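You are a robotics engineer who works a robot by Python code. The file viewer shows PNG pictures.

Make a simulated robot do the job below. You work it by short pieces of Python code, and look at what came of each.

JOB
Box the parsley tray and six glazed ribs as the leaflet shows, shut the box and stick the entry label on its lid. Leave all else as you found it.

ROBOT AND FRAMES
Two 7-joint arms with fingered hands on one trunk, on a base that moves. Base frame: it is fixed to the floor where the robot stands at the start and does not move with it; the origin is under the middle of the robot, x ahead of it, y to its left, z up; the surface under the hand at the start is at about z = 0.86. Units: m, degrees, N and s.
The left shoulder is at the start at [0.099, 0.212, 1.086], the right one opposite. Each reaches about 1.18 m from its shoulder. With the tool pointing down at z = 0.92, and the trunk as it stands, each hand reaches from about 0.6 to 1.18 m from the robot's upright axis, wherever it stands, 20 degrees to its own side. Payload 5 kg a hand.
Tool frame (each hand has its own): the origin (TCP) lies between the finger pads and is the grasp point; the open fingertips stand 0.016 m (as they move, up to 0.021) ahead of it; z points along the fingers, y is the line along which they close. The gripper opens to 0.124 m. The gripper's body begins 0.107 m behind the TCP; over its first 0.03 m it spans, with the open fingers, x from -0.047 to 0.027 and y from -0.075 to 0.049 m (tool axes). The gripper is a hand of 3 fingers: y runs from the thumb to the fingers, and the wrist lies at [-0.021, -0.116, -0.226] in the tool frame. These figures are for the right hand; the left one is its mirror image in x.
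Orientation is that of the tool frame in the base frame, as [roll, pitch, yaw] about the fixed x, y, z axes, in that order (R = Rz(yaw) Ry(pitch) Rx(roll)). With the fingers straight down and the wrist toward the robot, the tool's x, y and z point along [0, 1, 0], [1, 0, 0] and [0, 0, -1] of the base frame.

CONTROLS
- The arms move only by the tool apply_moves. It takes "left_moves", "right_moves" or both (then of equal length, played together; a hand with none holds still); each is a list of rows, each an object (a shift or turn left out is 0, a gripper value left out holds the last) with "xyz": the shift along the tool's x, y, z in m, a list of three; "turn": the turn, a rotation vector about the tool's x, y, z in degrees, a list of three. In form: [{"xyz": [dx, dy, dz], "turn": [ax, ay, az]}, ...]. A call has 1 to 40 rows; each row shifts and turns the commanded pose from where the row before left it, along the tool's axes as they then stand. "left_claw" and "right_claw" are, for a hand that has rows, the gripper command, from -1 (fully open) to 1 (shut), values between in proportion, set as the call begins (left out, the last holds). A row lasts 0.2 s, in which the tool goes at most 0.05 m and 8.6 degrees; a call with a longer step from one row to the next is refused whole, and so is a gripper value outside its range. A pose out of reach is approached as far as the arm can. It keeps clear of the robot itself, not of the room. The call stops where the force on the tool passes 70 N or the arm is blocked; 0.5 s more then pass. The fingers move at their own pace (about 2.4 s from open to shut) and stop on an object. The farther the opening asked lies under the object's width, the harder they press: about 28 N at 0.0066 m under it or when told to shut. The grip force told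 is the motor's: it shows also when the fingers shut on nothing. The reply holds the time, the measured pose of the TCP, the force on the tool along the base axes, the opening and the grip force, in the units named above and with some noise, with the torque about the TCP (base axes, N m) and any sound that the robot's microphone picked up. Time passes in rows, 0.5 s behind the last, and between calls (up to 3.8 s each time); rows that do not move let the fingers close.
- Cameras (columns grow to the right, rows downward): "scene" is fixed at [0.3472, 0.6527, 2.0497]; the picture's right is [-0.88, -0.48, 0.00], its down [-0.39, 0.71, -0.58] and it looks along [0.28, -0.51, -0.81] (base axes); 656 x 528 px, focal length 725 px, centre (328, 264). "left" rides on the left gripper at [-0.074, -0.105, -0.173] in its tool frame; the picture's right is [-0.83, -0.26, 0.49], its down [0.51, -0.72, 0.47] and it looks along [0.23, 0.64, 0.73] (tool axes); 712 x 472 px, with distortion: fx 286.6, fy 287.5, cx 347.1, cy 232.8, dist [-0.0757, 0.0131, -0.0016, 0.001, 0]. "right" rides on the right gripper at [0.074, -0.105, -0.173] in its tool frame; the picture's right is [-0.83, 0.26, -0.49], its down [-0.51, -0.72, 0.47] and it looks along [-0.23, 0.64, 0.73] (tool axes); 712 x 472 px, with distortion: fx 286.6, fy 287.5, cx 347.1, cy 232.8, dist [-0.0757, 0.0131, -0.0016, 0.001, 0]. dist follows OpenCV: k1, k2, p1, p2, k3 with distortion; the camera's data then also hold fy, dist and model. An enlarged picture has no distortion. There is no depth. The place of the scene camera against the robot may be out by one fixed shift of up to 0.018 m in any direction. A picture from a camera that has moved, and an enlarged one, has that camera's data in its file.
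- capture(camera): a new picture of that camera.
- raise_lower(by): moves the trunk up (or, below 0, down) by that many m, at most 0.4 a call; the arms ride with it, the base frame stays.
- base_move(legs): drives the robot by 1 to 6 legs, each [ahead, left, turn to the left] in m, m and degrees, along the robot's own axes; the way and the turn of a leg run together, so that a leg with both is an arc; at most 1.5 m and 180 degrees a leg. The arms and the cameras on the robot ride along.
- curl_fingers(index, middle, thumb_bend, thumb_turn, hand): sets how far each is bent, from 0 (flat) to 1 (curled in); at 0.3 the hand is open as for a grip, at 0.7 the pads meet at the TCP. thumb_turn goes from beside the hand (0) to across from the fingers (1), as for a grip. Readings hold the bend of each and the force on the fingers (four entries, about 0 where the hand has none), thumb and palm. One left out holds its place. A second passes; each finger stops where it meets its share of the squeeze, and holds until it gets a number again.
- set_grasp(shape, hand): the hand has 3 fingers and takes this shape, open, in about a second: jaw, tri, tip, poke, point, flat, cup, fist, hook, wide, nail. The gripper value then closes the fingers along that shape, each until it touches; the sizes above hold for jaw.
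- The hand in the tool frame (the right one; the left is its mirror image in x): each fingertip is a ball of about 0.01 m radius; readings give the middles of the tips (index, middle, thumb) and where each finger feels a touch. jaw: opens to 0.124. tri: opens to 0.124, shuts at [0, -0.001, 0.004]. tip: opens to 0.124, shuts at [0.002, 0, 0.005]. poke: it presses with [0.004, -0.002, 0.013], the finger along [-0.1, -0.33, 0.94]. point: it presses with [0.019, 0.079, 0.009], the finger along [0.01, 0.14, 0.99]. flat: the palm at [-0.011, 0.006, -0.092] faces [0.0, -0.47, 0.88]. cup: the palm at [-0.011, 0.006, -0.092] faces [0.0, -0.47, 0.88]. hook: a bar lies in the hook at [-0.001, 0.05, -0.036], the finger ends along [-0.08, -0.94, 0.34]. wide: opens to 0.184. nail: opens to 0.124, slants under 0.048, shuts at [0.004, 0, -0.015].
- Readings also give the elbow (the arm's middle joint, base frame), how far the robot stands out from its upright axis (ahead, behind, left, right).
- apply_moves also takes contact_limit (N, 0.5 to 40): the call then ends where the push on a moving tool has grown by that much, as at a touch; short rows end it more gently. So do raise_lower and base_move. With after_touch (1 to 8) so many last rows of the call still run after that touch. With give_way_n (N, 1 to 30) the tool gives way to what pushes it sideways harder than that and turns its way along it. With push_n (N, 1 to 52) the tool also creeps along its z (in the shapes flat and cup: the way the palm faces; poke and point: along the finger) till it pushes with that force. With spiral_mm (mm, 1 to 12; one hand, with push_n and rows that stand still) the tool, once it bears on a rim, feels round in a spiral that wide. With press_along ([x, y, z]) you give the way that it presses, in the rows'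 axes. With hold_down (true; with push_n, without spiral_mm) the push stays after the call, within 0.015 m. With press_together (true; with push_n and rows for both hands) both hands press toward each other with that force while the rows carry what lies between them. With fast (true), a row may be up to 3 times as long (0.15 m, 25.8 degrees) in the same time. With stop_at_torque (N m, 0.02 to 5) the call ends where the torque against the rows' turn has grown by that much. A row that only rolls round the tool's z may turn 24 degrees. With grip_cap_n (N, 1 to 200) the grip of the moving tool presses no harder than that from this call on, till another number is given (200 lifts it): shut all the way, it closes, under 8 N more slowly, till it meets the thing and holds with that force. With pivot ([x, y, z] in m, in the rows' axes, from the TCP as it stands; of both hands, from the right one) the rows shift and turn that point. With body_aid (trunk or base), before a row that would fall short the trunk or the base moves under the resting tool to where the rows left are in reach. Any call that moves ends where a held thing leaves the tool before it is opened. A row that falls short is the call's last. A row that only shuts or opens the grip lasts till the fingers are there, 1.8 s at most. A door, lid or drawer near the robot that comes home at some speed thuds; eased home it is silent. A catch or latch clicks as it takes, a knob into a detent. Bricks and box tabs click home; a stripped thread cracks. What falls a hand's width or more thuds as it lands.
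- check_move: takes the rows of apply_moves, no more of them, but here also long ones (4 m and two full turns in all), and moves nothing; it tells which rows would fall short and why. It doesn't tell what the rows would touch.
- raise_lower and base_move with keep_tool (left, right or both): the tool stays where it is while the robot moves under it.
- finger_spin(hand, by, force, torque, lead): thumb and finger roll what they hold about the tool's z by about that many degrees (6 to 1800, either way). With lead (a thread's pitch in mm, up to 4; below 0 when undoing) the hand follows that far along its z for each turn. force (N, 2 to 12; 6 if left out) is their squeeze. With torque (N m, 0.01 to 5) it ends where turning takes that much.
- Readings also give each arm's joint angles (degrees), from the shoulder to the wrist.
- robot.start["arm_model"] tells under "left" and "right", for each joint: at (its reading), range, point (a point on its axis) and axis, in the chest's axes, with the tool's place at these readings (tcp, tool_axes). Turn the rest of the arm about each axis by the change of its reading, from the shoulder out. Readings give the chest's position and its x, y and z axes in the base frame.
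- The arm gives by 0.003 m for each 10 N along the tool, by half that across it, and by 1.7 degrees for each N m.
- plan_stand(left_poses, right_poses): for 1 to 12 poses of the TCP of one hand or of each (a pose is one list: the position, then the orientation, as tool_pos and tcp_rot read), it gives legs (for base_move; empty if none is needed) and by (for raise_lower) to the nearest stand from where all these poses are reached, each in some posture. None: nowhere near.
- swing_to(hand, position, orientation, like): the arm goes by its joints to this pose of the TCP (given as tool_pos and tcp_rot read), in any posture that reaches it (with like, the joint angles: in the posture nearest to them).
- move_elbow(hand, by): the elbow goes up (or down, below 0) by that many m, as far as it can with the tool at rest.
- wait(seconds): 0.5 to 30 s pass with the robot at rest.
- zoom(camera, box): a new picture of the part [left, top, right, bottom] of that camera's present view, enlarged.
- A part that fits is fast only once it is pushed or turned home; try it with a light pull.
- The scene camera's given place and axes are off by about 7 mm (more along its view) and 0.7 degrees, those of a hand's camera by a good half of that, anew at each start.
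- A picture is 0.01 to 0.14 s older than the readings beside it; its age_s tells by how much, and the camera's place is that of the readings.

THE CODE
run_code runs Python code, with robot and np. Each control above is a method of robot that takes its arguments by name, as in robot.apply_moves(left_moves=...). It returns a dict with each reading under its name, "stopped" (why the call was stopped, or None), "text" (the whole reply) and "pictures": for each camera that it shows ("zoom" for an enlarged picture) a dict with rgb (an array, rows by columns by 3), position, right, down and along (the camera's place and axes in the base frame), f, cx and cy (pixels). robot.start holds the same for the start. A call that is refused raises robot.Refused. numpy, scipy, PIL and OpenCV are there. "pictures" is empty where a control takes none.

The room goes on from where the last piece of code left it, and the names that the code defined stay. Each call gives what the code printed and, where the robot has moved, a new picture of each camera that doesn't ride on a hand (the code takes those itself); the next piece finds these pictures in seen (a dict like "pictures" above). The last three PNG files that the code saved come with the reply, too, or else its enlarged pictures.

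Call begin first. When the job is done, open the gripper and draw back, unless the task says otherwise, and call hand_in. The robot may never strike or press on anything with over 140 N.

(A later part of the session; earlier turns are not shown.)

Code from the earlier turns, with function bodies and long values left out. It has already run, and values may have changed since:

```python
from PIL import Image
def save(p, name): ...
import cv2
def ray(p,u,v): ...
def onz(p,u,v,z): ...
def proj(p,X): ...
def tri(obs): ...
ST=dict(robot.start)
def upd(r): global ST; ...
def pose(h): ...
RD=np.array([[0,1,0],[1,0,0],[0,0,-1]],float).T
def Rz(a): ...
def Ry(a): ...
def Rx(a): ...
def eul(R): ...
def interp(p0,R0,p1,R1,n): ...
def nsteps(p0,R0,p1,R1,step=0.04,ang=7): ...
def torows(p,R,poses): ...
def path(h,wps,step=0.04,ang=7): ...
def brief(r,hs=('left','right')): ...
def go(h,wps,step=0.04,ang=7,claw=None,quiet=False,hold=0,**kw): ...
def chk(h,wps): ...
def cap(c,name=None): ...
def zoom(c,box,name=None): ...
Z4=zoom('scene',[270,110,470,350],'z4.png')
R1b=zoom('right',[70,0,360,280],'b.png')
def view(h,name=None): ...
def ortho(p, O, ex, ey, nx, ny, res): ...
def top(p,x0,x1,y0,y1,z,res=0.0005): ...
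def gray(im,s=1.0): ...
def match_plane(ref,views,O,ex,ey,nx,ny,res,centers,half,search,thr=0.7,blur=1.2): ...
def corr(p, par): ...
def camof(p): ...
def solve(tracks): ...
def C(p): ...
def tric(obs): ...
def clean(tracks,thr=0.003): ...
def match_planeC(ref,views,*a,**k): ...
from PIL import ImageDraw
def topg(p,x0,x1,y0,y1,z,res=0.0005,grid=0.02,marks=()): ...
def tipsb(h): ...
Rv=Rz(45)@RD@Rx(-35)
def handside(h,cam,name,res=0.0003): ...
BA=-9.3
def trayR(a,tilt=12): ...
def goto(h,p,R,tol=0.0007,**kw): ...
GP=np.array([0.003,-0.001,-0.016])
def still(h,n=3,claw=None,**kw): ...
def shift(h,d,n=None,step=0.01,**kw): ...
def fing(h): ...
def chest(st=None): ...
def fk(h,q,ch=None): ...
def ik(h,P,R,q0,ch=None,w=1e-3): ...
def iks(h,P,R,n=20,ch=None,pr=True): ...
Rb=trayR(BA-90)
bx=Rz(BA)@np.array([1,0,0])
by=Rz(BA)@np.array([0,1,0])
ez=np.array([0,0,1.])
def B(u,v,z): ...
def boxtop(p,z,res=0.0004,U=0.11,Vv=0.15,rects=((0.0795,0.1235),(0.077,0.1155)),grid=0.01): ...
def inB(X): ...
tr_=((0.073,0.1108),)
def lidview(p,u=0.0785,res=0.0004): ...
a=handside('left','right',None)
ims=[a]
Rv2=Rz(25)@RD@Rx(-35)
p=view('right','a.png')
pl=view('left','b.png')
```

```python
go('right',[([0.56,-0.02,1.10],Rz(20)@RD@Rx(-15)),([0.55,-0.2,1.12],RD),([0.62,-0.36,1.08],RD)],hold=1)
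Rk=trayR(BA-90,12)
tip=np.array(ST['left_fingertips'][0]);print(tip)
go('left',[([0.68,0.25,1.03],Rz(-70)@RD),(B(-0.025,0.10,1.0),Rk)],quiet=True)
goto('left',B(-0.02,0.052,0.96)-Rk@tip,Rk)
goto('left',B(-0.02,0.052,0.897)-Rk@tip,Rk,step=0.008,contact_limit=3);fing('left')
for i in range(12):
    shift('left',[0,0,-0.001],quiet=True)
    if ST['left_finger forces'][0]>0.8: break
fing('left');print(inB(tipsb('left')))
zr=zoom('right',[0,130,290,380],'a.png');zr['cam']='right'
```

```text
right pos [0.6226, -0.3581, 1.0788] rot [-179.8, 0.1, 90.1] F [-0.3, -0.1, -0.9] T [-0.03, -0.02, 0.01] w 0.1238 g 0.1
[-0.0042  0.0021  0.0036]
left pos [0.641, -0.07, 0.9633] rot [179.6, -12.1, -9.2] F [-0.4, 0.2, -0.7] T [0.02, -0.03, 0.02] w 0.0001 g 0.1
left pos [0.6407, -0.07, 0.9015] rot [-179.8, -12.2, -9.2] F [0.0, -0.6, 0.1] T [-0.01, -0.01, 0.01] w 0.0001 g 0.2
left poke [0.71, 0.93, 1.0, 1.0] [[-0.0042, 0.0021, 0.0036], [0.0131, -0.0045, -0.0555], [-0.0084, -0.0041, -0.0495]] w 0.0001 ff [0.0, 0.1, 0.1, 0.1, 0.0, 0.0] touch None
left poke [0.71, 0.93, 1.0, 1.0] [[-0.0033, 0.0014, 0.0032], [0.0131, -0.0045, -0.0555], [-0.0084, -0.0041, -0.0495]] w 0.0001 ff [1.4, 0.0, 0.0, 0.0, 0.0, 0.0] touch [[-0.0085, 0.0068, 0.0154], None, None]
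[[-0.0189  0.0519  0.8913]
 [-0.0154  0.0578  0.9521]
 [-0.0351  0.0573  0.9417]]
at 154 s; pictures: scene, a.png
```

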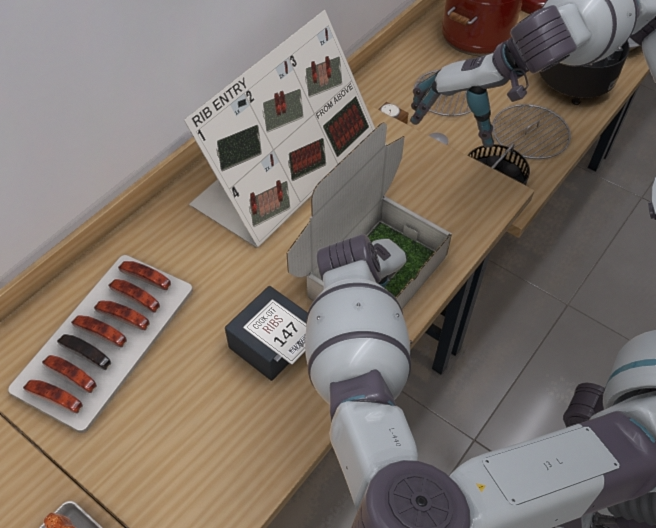

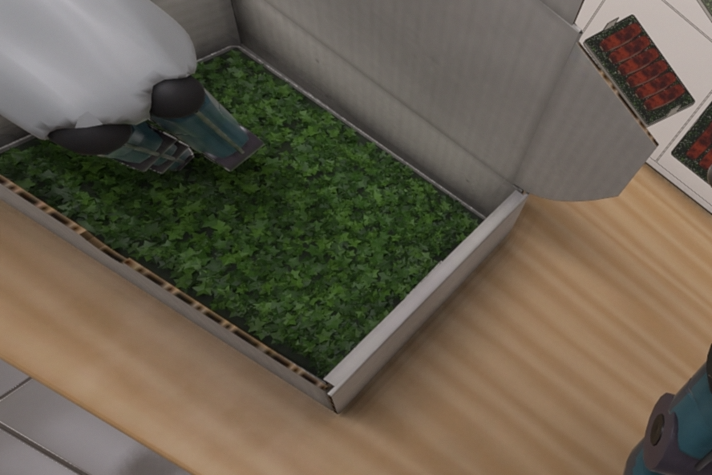

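```python
z0=zr
shift('left',-0.0007*ez,quiet=True);fing('left')
shift('left',0.005*bx,step=0.001);fing('left')
zr=zoom('right',[0,130,290,380]);zr['cam']='right'
Image.fromarray(np.vstack([np.hstack([boxtop(z0,0.935),boxtop(z0,0.878,rects=tr_)]),np.hstack([boxtop(zr,0.935),boxtop(zr,0.878,rects=tr_)])])).save('a.png')
```

```text
left poke [0.71, 0.93, 1.0, 1.0] [[-0.0033, 0.0014, 0.0032], [0.0131, -0.0045, -0.0555], [-0.0084, -0.0041, -0.0495]] w 0.0001 ff [1.4, 0.0, 0.0, 0.0, 0.0, 0.1] touch [[-0.0073, 0.0066, 0.0152], None, None]
left pos [0.6446, -0.0705, 0.8956] rot [179.9, -11.8, -9.1] F [-0.4, -0.4, 0.6] T [-0.01, 0.01, 0.01] w 0.0001 g 0.0
left poke [0.71, 0.93, 1.0, 1.0] [[-0.0033, 0.0014, 0.0032], [0.0131, -0.0045, -0.0555], [-0.0084, -0.0041, -0.0495]] w 0.0001 ff [0.1, 0.0, 0.0, 0.0, 0.0, 0.0] touch None
at 155 s; pictures: scene, a.png
```

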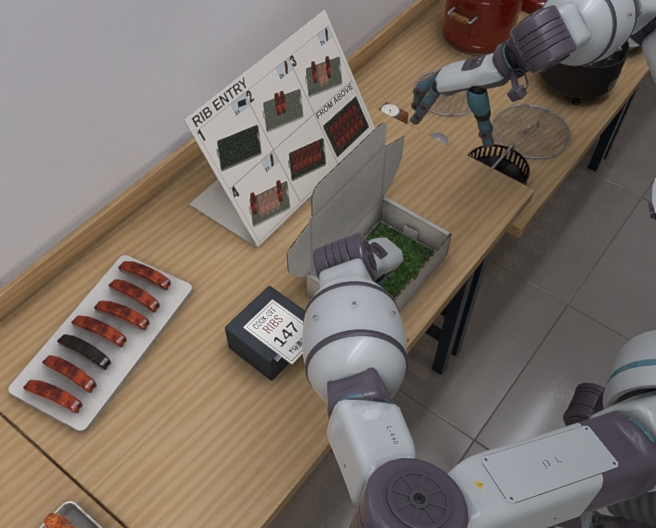

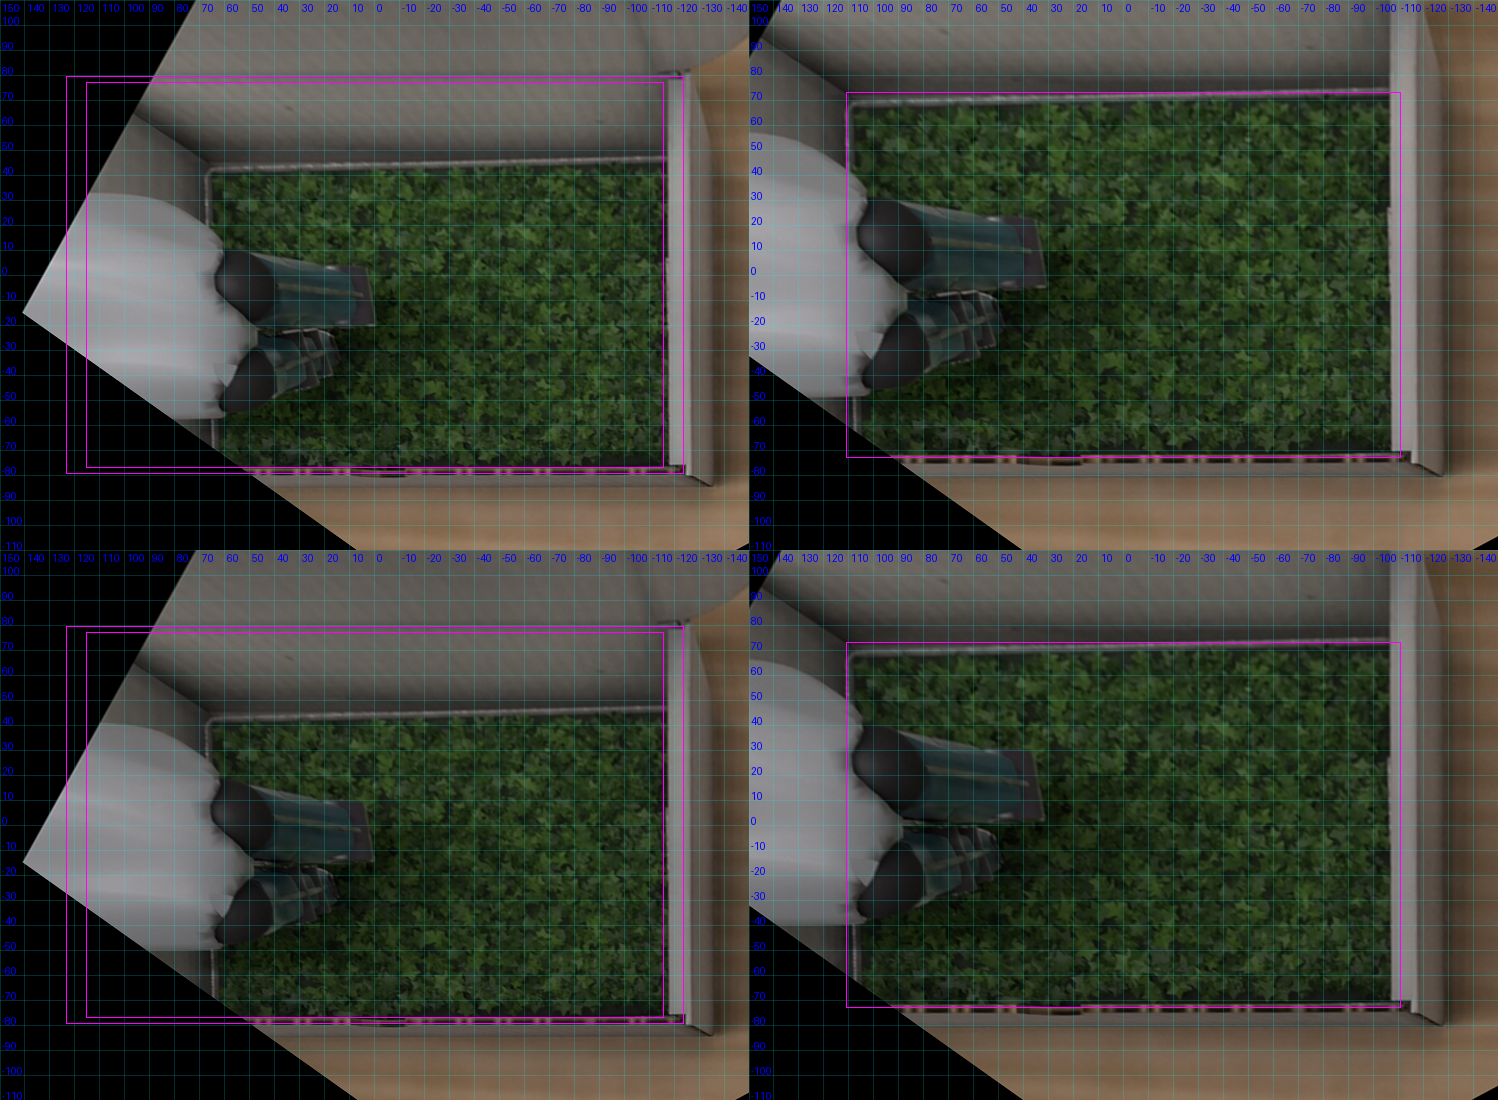

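```python
P,R=pose('left');dn=[float(x) for x in R.T@(-ez)]
rows=[{'xyz':[0,0,0]}]*5+[{'xyz':[float(x) for x in R.T@(0.001*bx)]}]*6+[{'xyz':[0,0,0]}]
r=upd(robot.apply_moves(left_moves=rows,push_n=3,press_along=dn));brief(r,('left',));fing('left')
zr=zoom('right',[0,130,290,380]);zr['cam']='right'
Image.fromarray(np.hstack([boxtop(zr,0.935),boxtop(zr,0.878,rects=tr_)])).save('a.png')
```

```text
left pos [0.6522, -0.0708, 0.8946] rot [179.9, -11.8, -9.2] F [0.3, -0.1, 2.6] T [0.0, 0.0, -0.02] w 0.0001 g 0.0
left poke [0.71, 0.93, 1.0, 1.0] [[-0.0049, 0.0008, 0.0044], [0.0131, -0.0045, -0.0555], [-0.0085, -0.0044, -0.0495]] w 0.0001 ff [2.9, 0.0, 0.0, 0.0, 0.0, 0.0] touch [[-0.008, 0.005, 0.0148], None, None]
at 158 s; pictures: scene, a.png
```

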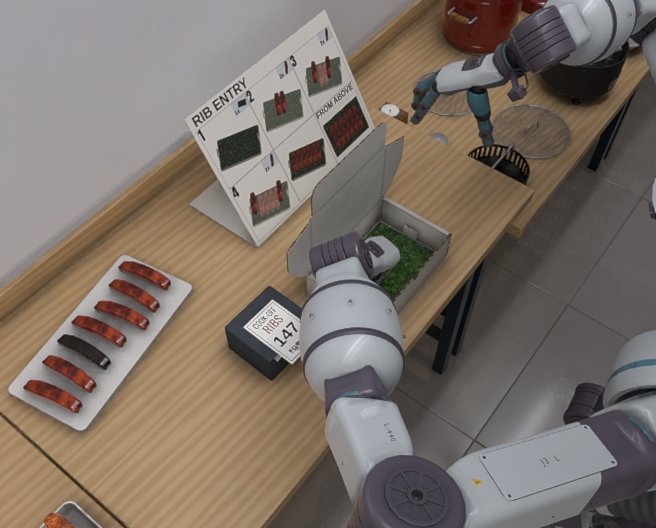

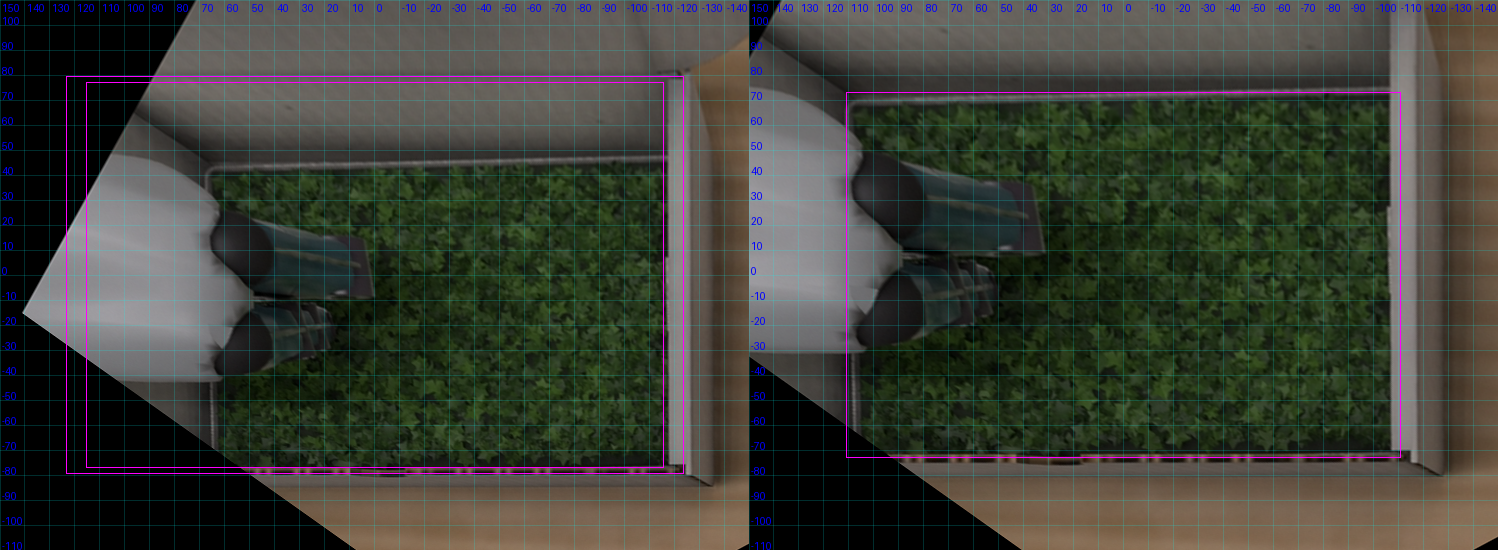

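```python
shift('left',0.10*ez,step=0.02,quiet=True)
go('left',[(B(-0.03,0.15,1.03),Rk),([0.66,0.30,1.03],Rz(-70)@RD)])
upd(robot.set_grasp(shape='poke',hand='right'));still('right',6);fing('right')
tipR=np.array(ST['right_fingertips'][0])
Rn=Rz(BA)@Rx(20)@Ry(15)@RD
print('wrist dir',inB(B(0,0,0)+Rn@np.array([-0.021,-0.116,-0.226])), Rn[:,2])
W=[(B(-0.05,-0.1,1.05),Rz(BA)@RD),(B(-0.036,0.10,1.0)-Rn@tipR,Rn),(B(-0.036,0.102,0.894)-Rn@tipR,Rn)]
print(chk('right',W));print(ST['right_joint angles'])
```

```text
left pos [0.6632, 0.3022, 1.0292] rot [-179.6, 0.0, 19.6] F [0.6, 0.2, -0.3] T [0.04, 0.03, 0.02] w 0.0001 g 0.0
right poke [0.71, 0.93, 1.0, 1.0] [[0.005, 0.001, 0.0045], [-0.0132, -0.0037, -0.0566], [0.0091, -0.006, -0.0496]] w 0.0 ff [0.0, 0.0, 0.0, 0.0, 0.1, 0.1] touch None
wrist dir [-0.0536 -0.1047  0.2262] [-0.202   0.3678 -0.9077]
every row is in reach
right fingertips at the last pose, as now bent (base frame): [[0.63, -0.019, 0.895], [0.634, -0.058, 0.946], [0.635, -0.035, 0.947]]
[140.5, 58.2, -74.2, 129.0, 78.7, -94.5, 68.6]
at 165 s; pictures: scene
```

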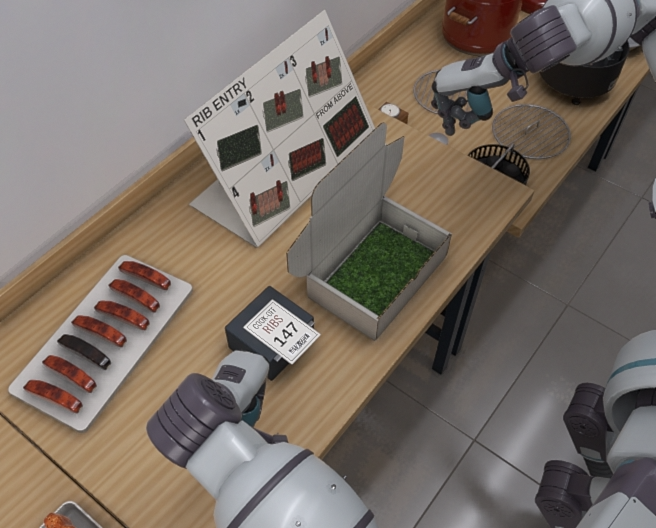

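```python
go('right',W[:2],quiet=True)
goto('right',B(-0.036,0.099,0.955)-Rn@tipR,Rn)
p=view('right','a.png')
Image.fromarray(np.hstack([boxtop(p,0.935),boxtop(p,0.904,rects=tr_)])).save('b.png')
zs=zoom('scene',[290,180,460,345],'c.png')
```

```text
right pos [0.6264, -0.0278, 0.9583] rot [-165.2, -19.8, 80.8] F [-0.3, -0.6, -0.8] T [-0.01, 0.0, 0.0] w 0.0 g 0.0
at 171 s; pictures: scene, a.png, b.png, c.png
```

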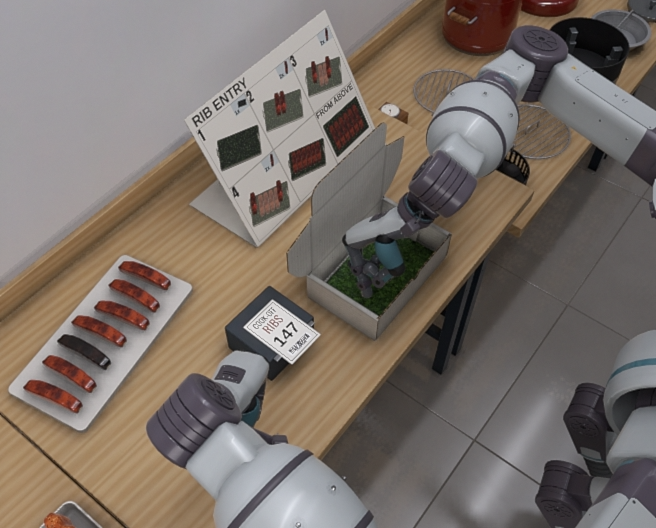

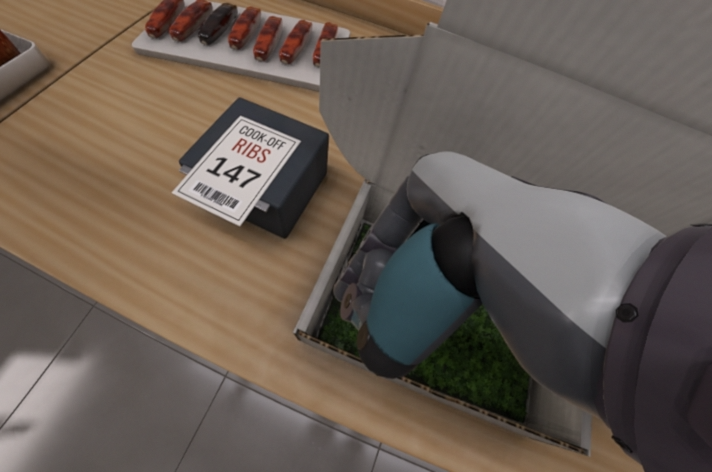

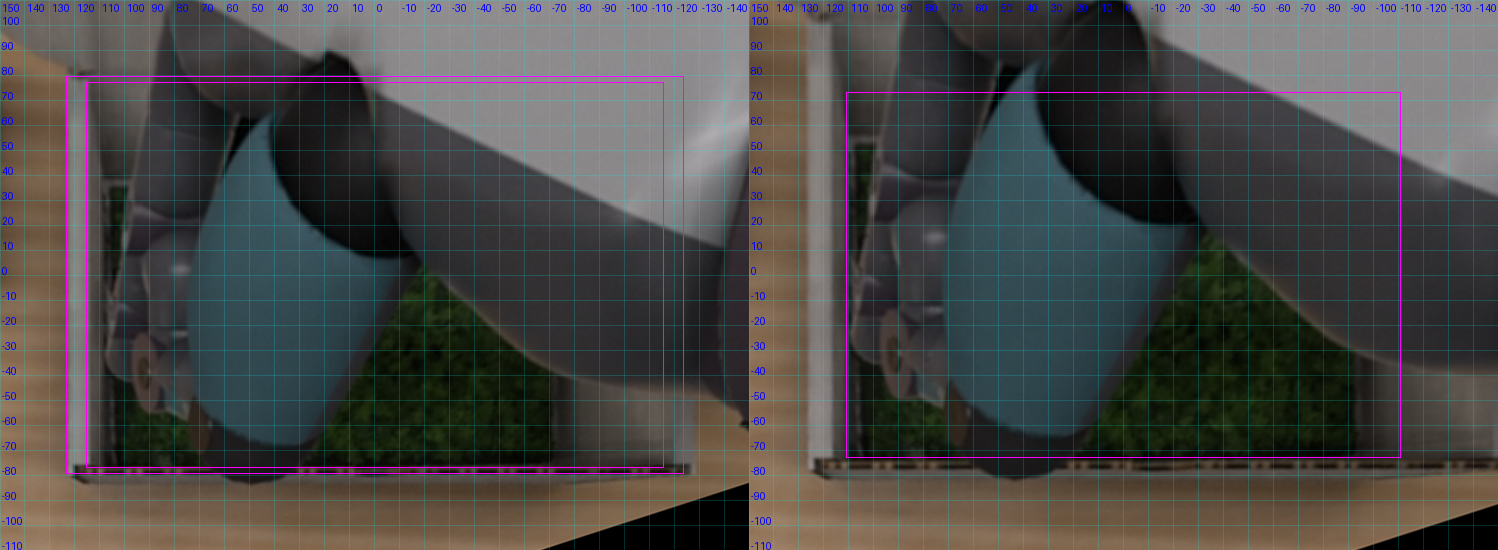

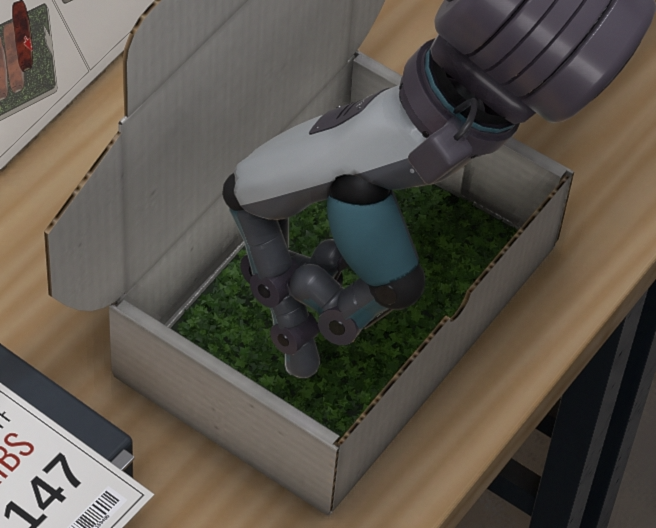

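```python
goto('right',B(-0.040,0.1015,0.925)-Rn@tipR,Rn,step=0.006,contact_limit=2.5);fing('right')
goto('right',B(-0.046,0.1015,0.898)-Rn@tipR,Rn,step=0.004,contact_limit=2.5);fing('right')
def sz(): 
    z=zoom('scene',[290,180,460,345]);z['cam']='scene';return z
def track(z0,z1,z,u0,v0,half=0.015):
    f=lambda p,h:gray(ortho(C(p),B(u0+h,v0+h,z),-by,-bx,int(2*h/0.0004),int(2*h/0.0004),0.0004),1.0)
    T=f(z0,half);Wn=f(z1,half+0.012);m=cv2.matchTemplate(Wn,T,cv2.TM_CCOEFF_NORMED);_,mx,_,(a,b)=cv2.minMaxLoc(m)
    return round((30-b)*0.4,1),round((30-a)*0.4,1),round(mx,2)
zA=sz();save(zA,'a.png')
Image.fromarray(np.hstack([boxtop(zA,0.935),boxtop(zA,0.878,rects=tr_)])).save('b.png')
```

```text
right pos [0.6236, -0.024, 0.9287] rot [-164.8, -20.1, 80.7] F [0.3, -0.2, 0.0] T [0.0, 0.0, 0.02] w 0.0 g 0.1
right poke [0.7, 0.93, 1.0, 1.0] [[0.0044, 0.0012, 0.004], [-0.0132, -0.0037, -0.0566], [0.0091, -0.006, -0.0496]] w 0.0 ff [0.0, 0.0, 0.1, 0.0, 0.0, 0.0] touch None
right pos [0.6175, -0.0212, 0.8999] rot [-165.2, -19.8, 80.7] F [-0.9, 0.0, 1.0] T [0.01, 0.01, -0.01] w 0.0 g 0.1
right poke [0.7, 0.93, 1.0, 1.0] [[0.0044, 0.0012, 0.004], [-0.0132, -0.0037, -0.0566], [0.0091, -0.006, -0.0496]] w 0.0 ff [0.0, 0.0, 0.0, 0.1, 0.1, 0.1] touch None
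at 177 s; pictures: scene, a.png, b.png
```

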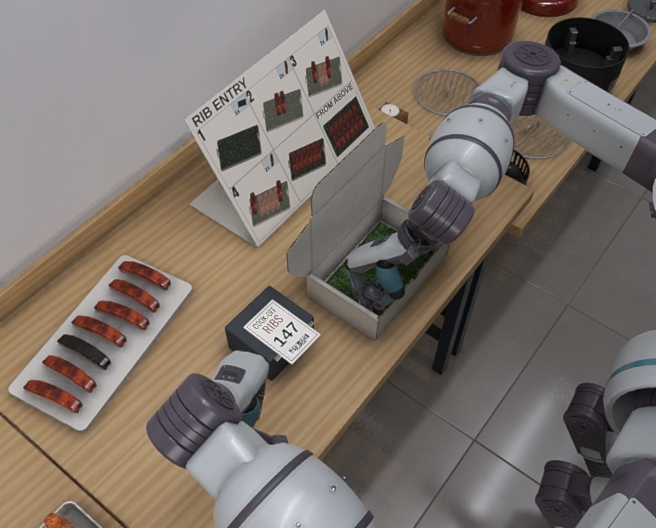

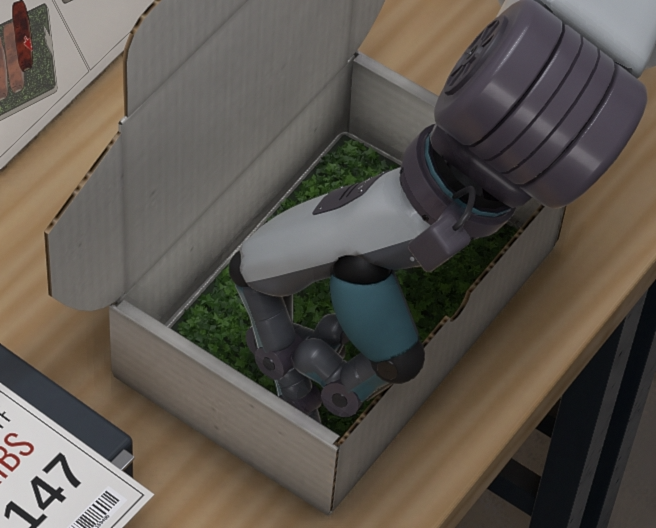

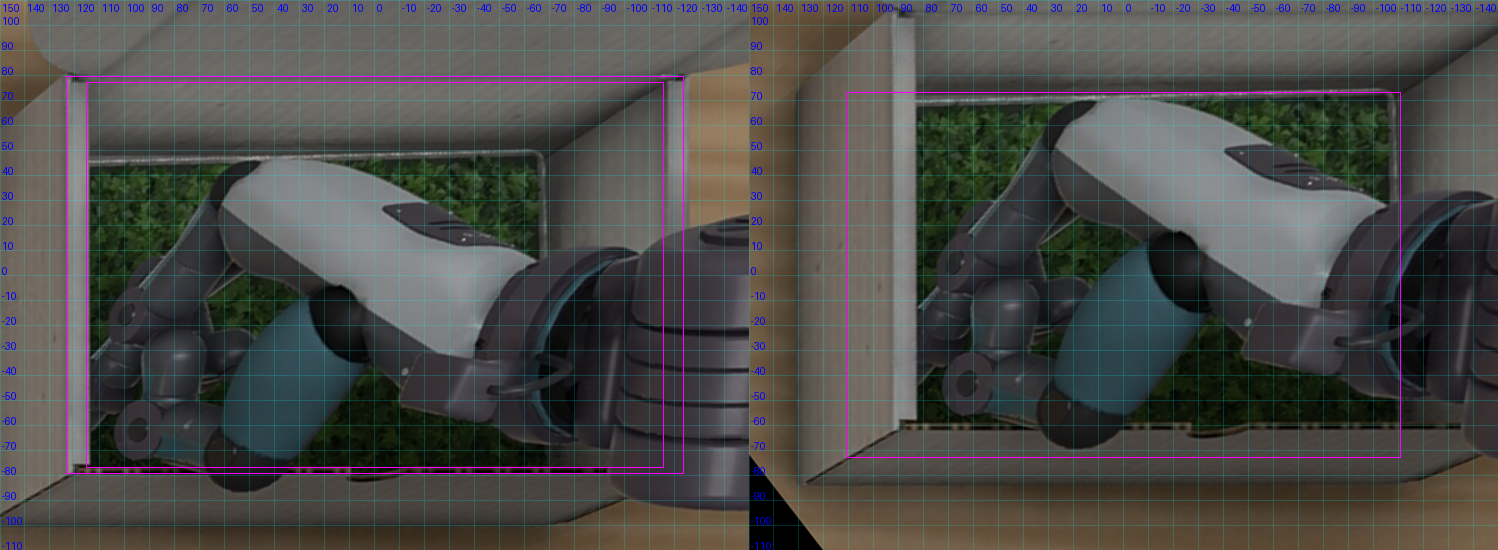

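```python
for i in range(8):
    shift('right',0.002*bx,quiet=True,hold=1)
    z=sz();t=track(zA,z,0.878,0.050,0.062,0.012);tb=track(zA,z,0.935,-0.077,0.118,0.008)
    print(np.round(inB(tipsb('right')[0]),4),ST['right_finger forces'],'tray L',t,'tray R',track(zA,z,0.878,0.058,-0.092,0.009),'box',tb)
    if t[0]>=3.6 or abs(tb[0])>1.5: break
Image.fromarray(np.hstack([boxtop(z,0.935),boxtop(z,0.878,rects=tr_)])).save('b.png')
```

```text
[-0.0429  0.1028  0.8981] [0.0, 0.0, 0.0, 0.0, 0.0, 0.0] tray L (0.0, 0.0, 0.99) tray R (0.0, 0.0, 0.99) box (0.0, 0.0, 1.0)
[-0.0422  0.1018  0.8999] [0.0, 0.1, 0.0, 0.0, 0.1, 0.0] tray L (0.0, 0.0, 0.98) tray R (0.0, 0.0, 0.99) box (0.0, 0.0, 1.0)
[-0.0385  0.1009  0.8976] [0.0, 0.0, 0.1, 0.1, 0.0, 0.1] tray L (0.0, 0.0, 0.96) tray R (0.0, 0.0, 0.99) box (0.0, 0.0, 1.0)
[-0.0376  0.1029  0.899 ] [0.0, 0.1, 0.0, 0.0, 0.0, 0.0] tray L (0.0, 0.0, 0.92) tray R (0.0, 0.0, 0.98) box (0.0, 0.0, 1.0)
[-0.0357  0.1008  0.8976] [0.1, 0.0, 0.0, 0.0, 0.1, 0.0] tray L (0.0, 0.0, 0.85) tray R (0.4, 0.0, 0.85) box (0.0, 0.0, 1.0)
[-0.0338  0.1023  0.8974] [0.0, 0.0, 0.1, 0.0, 0.0, 0.0] tray L (0.0, 0.0, 0.75) tray R (0.0, 0.0, 0.69) box (0.0, 0.0, 1.0)
[-0.0323  0.1027  0.8972] [0.0, 0.0, 0.1, 0.0, 0.0, 0.0] tray L (0.0, 0.0, 0.71) tray R (0.4, 0.0, 0.57) box (0.0, 0.0, 1.0)
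[-0.029   0.1008  0.8982] [0.0, 0.0, 0.0, 0.0, 0.0, 0.1] tray L (0.0, 0.0, 0.59) tray R (4.0, -8.4, 0.41) box (0.0, 0.0, 1.0)
at 182 s; pictures: scene, b.png
```

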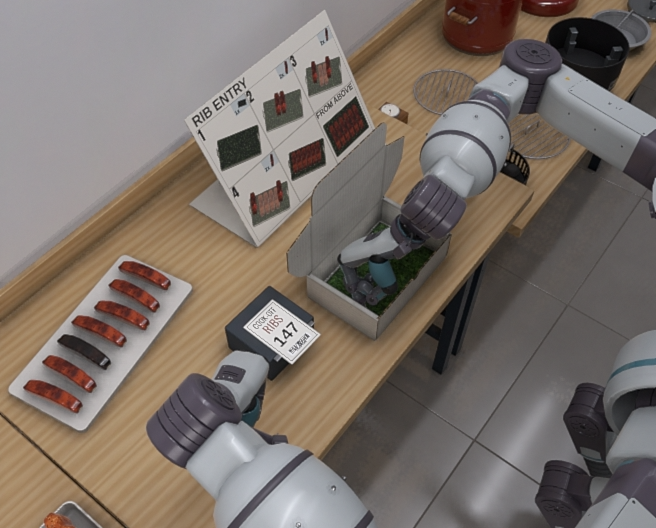

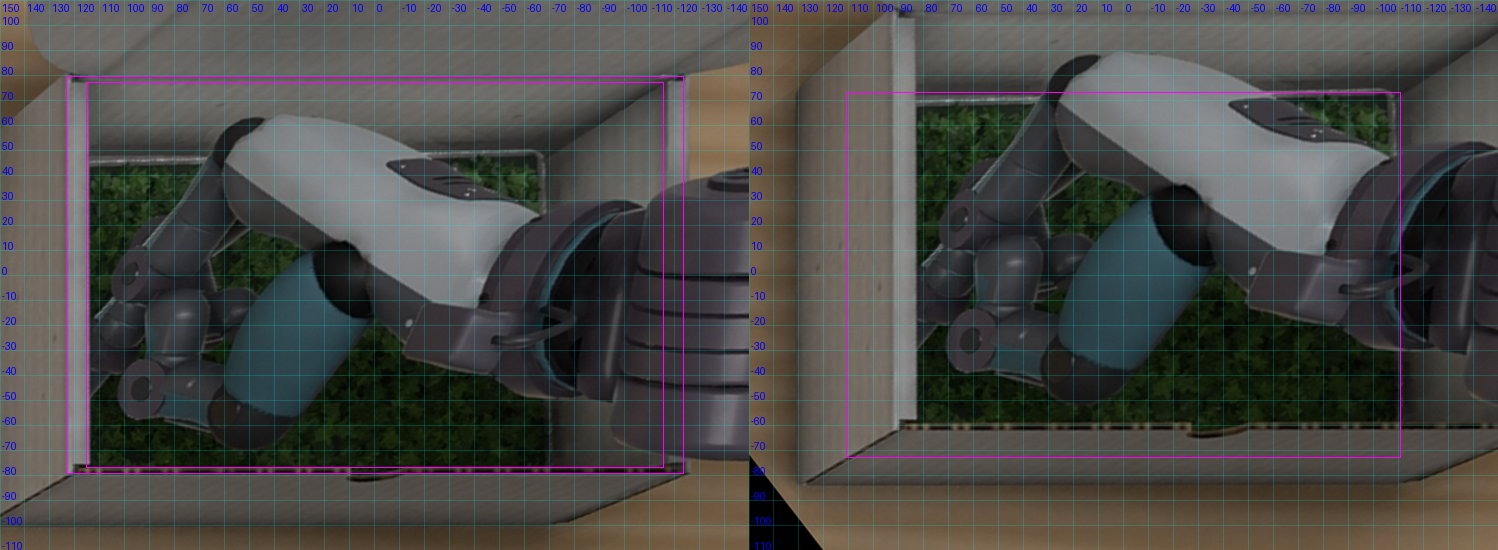

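```python
def rimu(z,v):
    g=gray(ortho(C(z),B(0.082,v+0.005,0.878),-by,-bx,25,50,0.0004),0.7).mean(1)
    d=g-cv2.GaussianBlur(g.reshape(-1,1),(0,0),4).ravel();return round(82-0.4*int(np.argmax(d[5:])+5),1)
print(rimu(zA,0.075),rimu(zA,-0.095))
for i in range(6):
    shift('right',0.002*bx+0.0005*by*(i<2),quiet=True,hold=1)
    z=sz();tb=track(zA,z,0.935,-0.077,0.118,0.008);ru=rimu(z,0.075)
    print(np.round(inB(tipsb('right')[0]),4),ST['right_finger forces'],'rim',ru,rimu(z,-0.095),'box',tb)
    if ru>=rimu(zA,0.075)+3.2 or abs(tb[0])>1.5: break
Image.fromarray(np.hstack([boxtop(z,0.935),boxtop(z,0.878,rects=tr_)])).save('b.png')
zoom('right',[290,200,440,360],'a.png');
```

```text
70.0 74.0
[-0.0279  0.1019  0.8988] [0.0, 0.0, 0.0, 0.0, 0.1, 0.1] rim 70.0 74.0 box (0.0, 0.0, 1.0)
[-0.026   0.1021  0.8982] [0.6, 0.0, 0.1, 0.0, 0.0, 0.1] rim 71.2 74.0 box (0.0, 0.0, 1.0)
[-0.0232  0.1027  0.8998] [0.2, 0.0, 0.1, 0.1, 0.1, 0.0] rim 72.0 74.0 box (0.0, 0.0, 0.99)
[-0.0203  0.102   0.8983] [0.4, 0.1, 0.0, 0.0, 0.0, 0.1] rim 73.2 74.0 box (0.0, 0.0, 0.99)
at 184 s; pictures: scene, b.png, a.png
```

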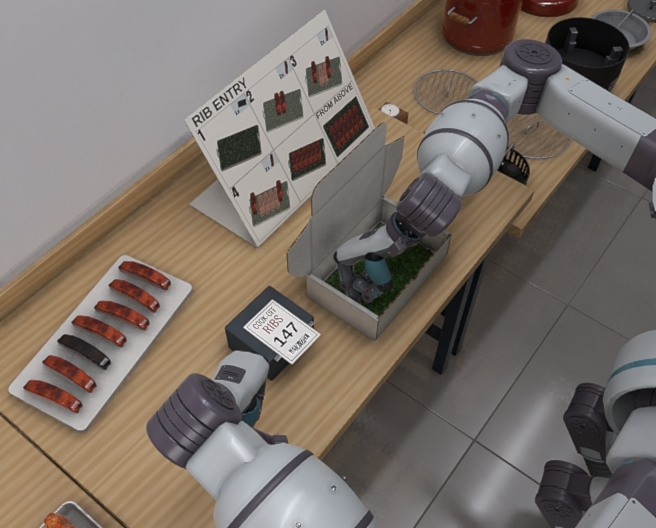

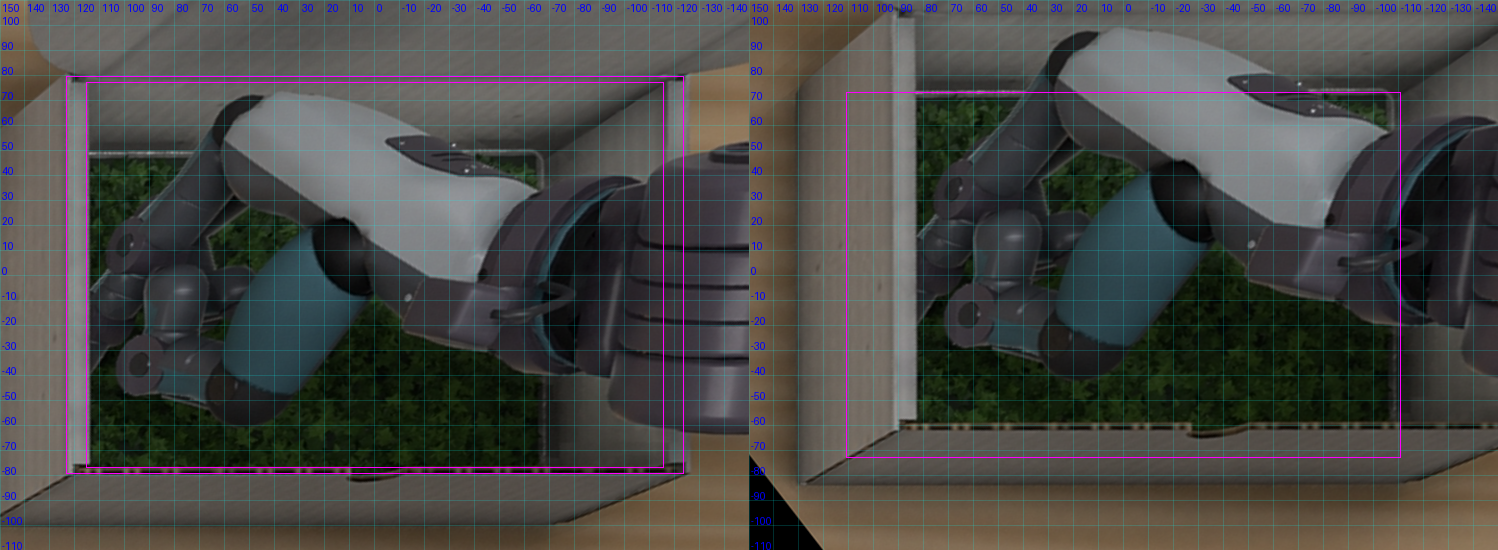

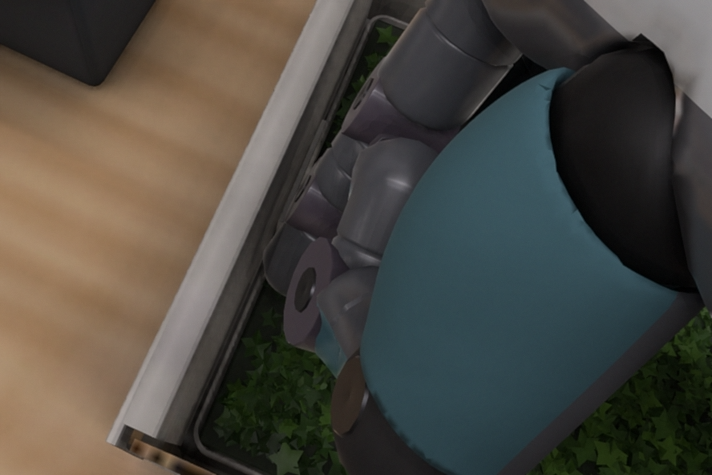

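```python
shift('right',0.002*bx,quiet=True,hold=1);z=sz();print(rimu(z,0.075),rimu(z,-0.095),track(zA,z,0.935,-0.077,0.118,0.008))
shift('right',-0.008*bx-0.004*by,quiet=True);shift('right',0.08*ez-0.01*by,step=0.02,quiet=True)
go('right',[(B(-0.04,-0.05,1.06),Rz(BA)@RD),([0.62,-0.36,1.08],RD)])
upd(robot.set_grasp(shape='jaw',hand='left'))
Rq=trayR(BA-90,6)
go('left',[(B(-0.03,0.15,1.04),Rq),(B(0.012,0.0,1.04),Rq)],hold=1,claw=-1)
pl=view('left');print(inB(C(pl)['position']))
uv=proj(C(pl),[B(u,v,0.88) for u in(-0.09,0.09) for v in (-0.13,0.13)])
zl=zoom('left',[uv[:,0].min(),uv[:,1].min(),uv[:,0].max(),min(471,uv[:,1].max())],'b.png');zl['cam']='left'
Image.fromarray(np.hstack([boxtop(zl,0.935),boxtop(zl,0.878,rects=tr_)])).save('c.png')
```

```text
74.0 74.4 (0.0, 0.0, 0.99)
right pos [0.6216, -0.3587, 1.0785] rot [179.8, -0.5, 89.7] F [0.1, -1.0, -0.7] T [0.02, 0.03, -0.02] w 0.0 g 0.0
left pos [0.6589, -0.1268, 1.0426] rot [179.9, -5.9, -8.7] F [-0.4, 0.1, 0.8] T [0.0, 0.02, 0.01] w 0.1237 g 0.0
[-0.0863  0.1048  1.2035]
at 194 s; pictures: scene, b.png, c.png
```

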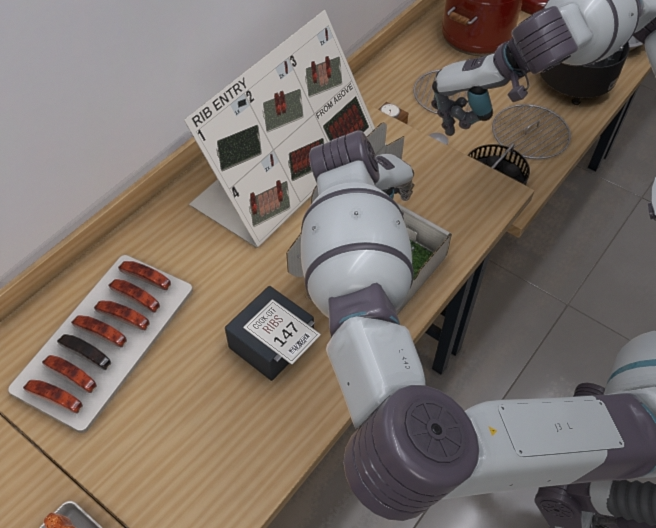

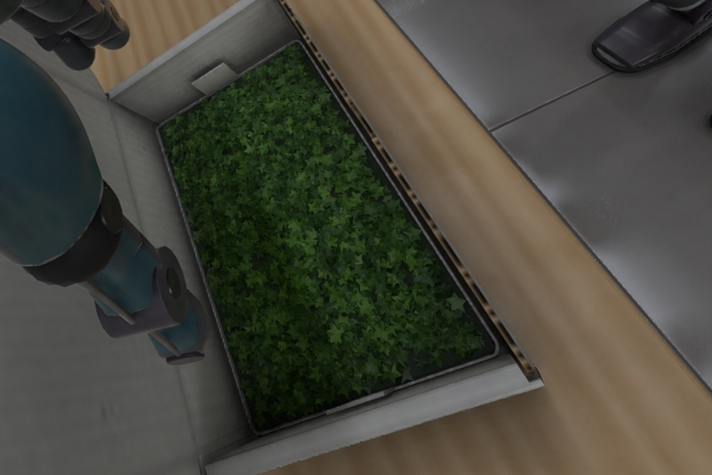

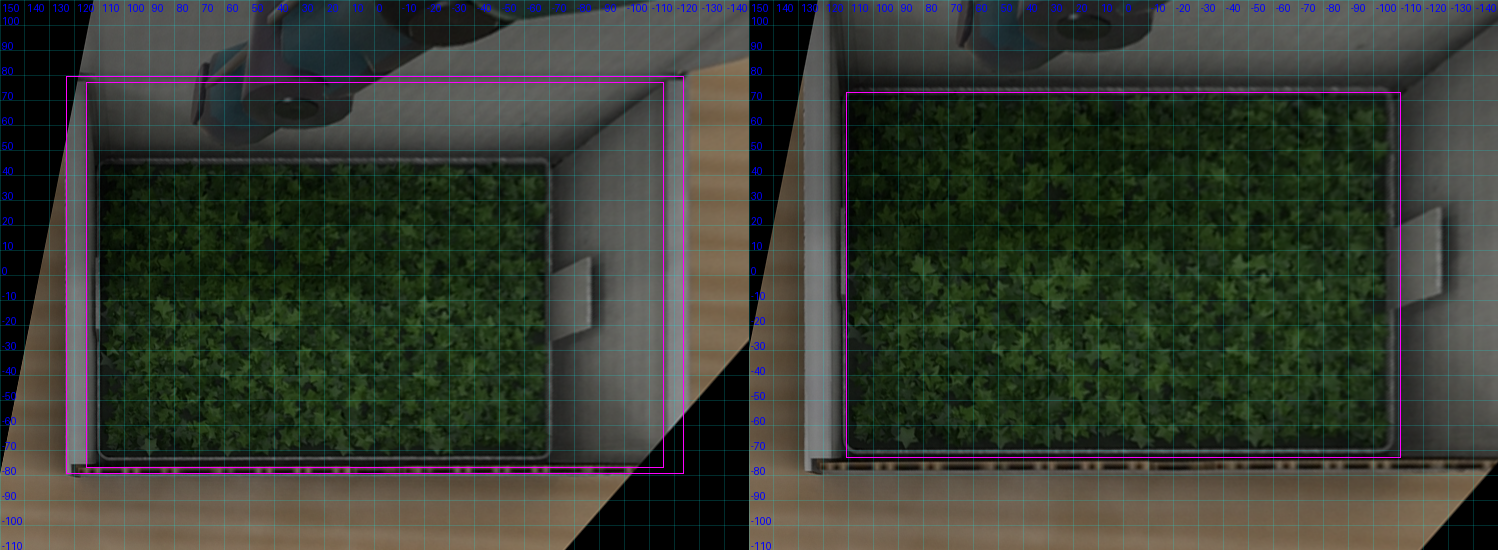

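```python
go('left',[(B(-0.003,0.0,1.02),Rb)],quiet=True)
upd(robot.set_grasp(shape='wide',hand='left'));still('left',6,claw=-0.72);fing('left')
goto('left',B(0.002,0.002,0.96)-Rb@GP,Rb,step=0.02)
goto('left',B(0.002,0.002,0.904)-Rb@GP,Rb,step=0.006,contact_limit=2.5);fing('left');print(inB(tipsb('left')))
def zrr():
    z=zoom('right',[0,130,290,380]);z['cam']='right';return z
zA=zrr()
for i in range(10):
    shift('left',-0.0015*by,quiet=True,hold=1)
    z=zrr();t=track(zA,z,0.878,-0.045,-0.06,0.012);tb=track(zA,z,0.935,-0.077,-0.12,0.008)
    print(np.round(inB(tipsb('left')[1]),4),ST['left_finger forces'],'tray',t,'box',tb)
    if t[1]<=-2.4 or abs(tb[1])>1.5: break
save(z,'a.png')
```

```text
left wide [0.23, 0.22, 0.0, 1.0] [[-0.0093, 0.0876, -0.0069], [0.0157, 0.0892, -0.0054], [0.0008, -0.0895, -0.0086]] w 0.1581 ff [0.1, 0.0, 0.0, 0.0, 0.0, 0.1] touch None
left pos [0.6502, -0.1244, 0.9434] rot [179.9, -12.3, -9.1] F [0.9, -0.1, -0.2] T [0.0, 0.01, -0.02] w 0.1581 g 0.0
left pos [0.65, -0.1242, 0.8874] rot [179.9, -11.6, -9.1] F [0.2, -0.3, -0.9] T [0.03, -0.01, 0.02] w 0.1581 g 0.0
left wide [0.23, 0.22, 0.0, 1.0] [[-0.0093, 0.0876, -0.0069], [0.0157, 0.0892, -0.0054], [0.0008, -0.0895, -0.0086]] w 0.1581 ff [0.1, 0.1, 0.0, 0.0, 0.0, 0.1] touch None
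[[-0.0079 -0.0864  0.8924]
 [ 0.0169 -0.0879  0.896 ]
 [ 0.0011  0.0907  0.8958]]
[ 0.017  -0.0885  0.8971] [0.0, 0.1, 0.0, 0.0, 0.1, 0.0] tray (0.0, 0.0, 0.99) box (0.0, 0.0, 1.0)
[ 0.0166 -0.0924  0.8956] [0.0, 0.0, 0.1, 0.0, 0.0, 0.0] tray (0.0, -0.4, 0.98) box (0.0, -0.4, 0.99)
[ 0.0183 -0.0912  0.8949] [0.0, 0.0, 0.0, 0.0, 0.0, 0.1] tray (0.0, 0.0, 0.99) box (0.0, 0.0, 1.0)
[ 0.018  -0.0925  0.8957] [0.0, 0.1, 0.1, 0.1, 0.0, 0.1] tray (0.0, 0.0, 0.98) box (0.0, 0.0, 1.0)
[ 0.0171 -0.0956  0.8959] [0.1, 0.1, 0.0, 0.1, 0.0, 0.0] tray (0.0, 0.0, 0.99) box (0.0, 0.0, 1.0)
[ 0.0169 -0.096   0.8947] [0.1, 0.2, 0.0, 0.0, 0.0, 0.1] tray (0.0, 0.0, 0.99) box (0.0, 0.0, 1.0)
[ 0.0166 -0.0977  0.8963] [0.0, 0.5, 0.1, 0.0, 0.1, 0.0] tray (0.0, -1.6, 0.98) box (0.0, 0.0, 0.99)
[ 0.0158 -0.0991  0.898 ] [0.0, 0.8, 0.0, 0.0, 0.1, 0.0] tray (0.0, -2.4, 0.97) box (0.0, 0.0, 0.99)
at 209 s; pictures: scene, a.png
```

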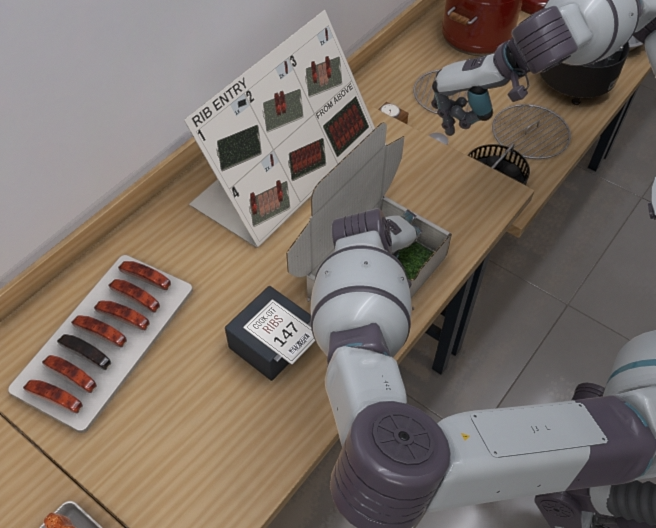

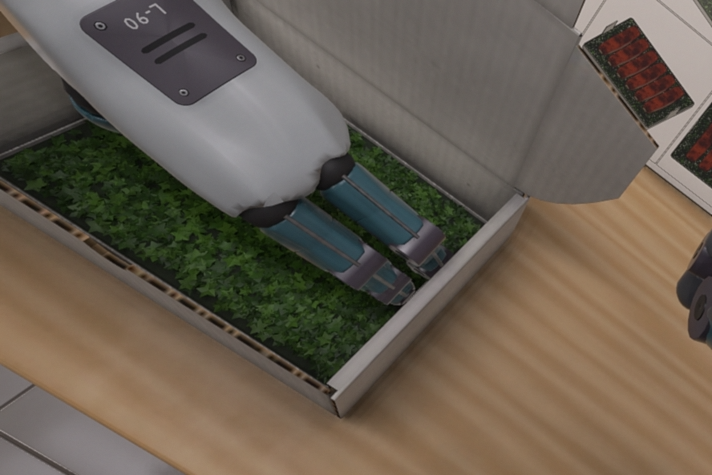

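```python
shift('left',0.008*by,quiet=True);shift('left',0.13*ez,step=0.025,quiet=True)
go('left',[(B(0.008,0.0,1.04),Rq)],hold=1)
def boxlook():
    pl=view('left');print(inB(C(pl)['position']))
    uv=proj(C(pl),[B(u,v,0.88) for u in(-0.09,0.09) for v in (-0.13,0.13)])
    zl=zoom('left',[uv[:,0].min(),uv[:,1].min(),uv[:,0].max(),min(471,uv[:,1].max())],'b.png');zl['cam']='left'
    Image.fromarray(np.hstack([boxtop(zl,0.935),boxtop(zl,0.878,rects=tr_)])).save('c.png');return zl
zl=boxlook()
```

```text
left pos [0.6574, -0.1278, 1.0398] rot [-179.9, -6.1, -9.5] F [-0.3, 0.3, 0.1] T [0.01, -0.01, -0.02] w 0.1583 g 0.0
[-0.0883  0.1038  1.2016]
at 212 s; pictures: scene, b.png, c.png
```

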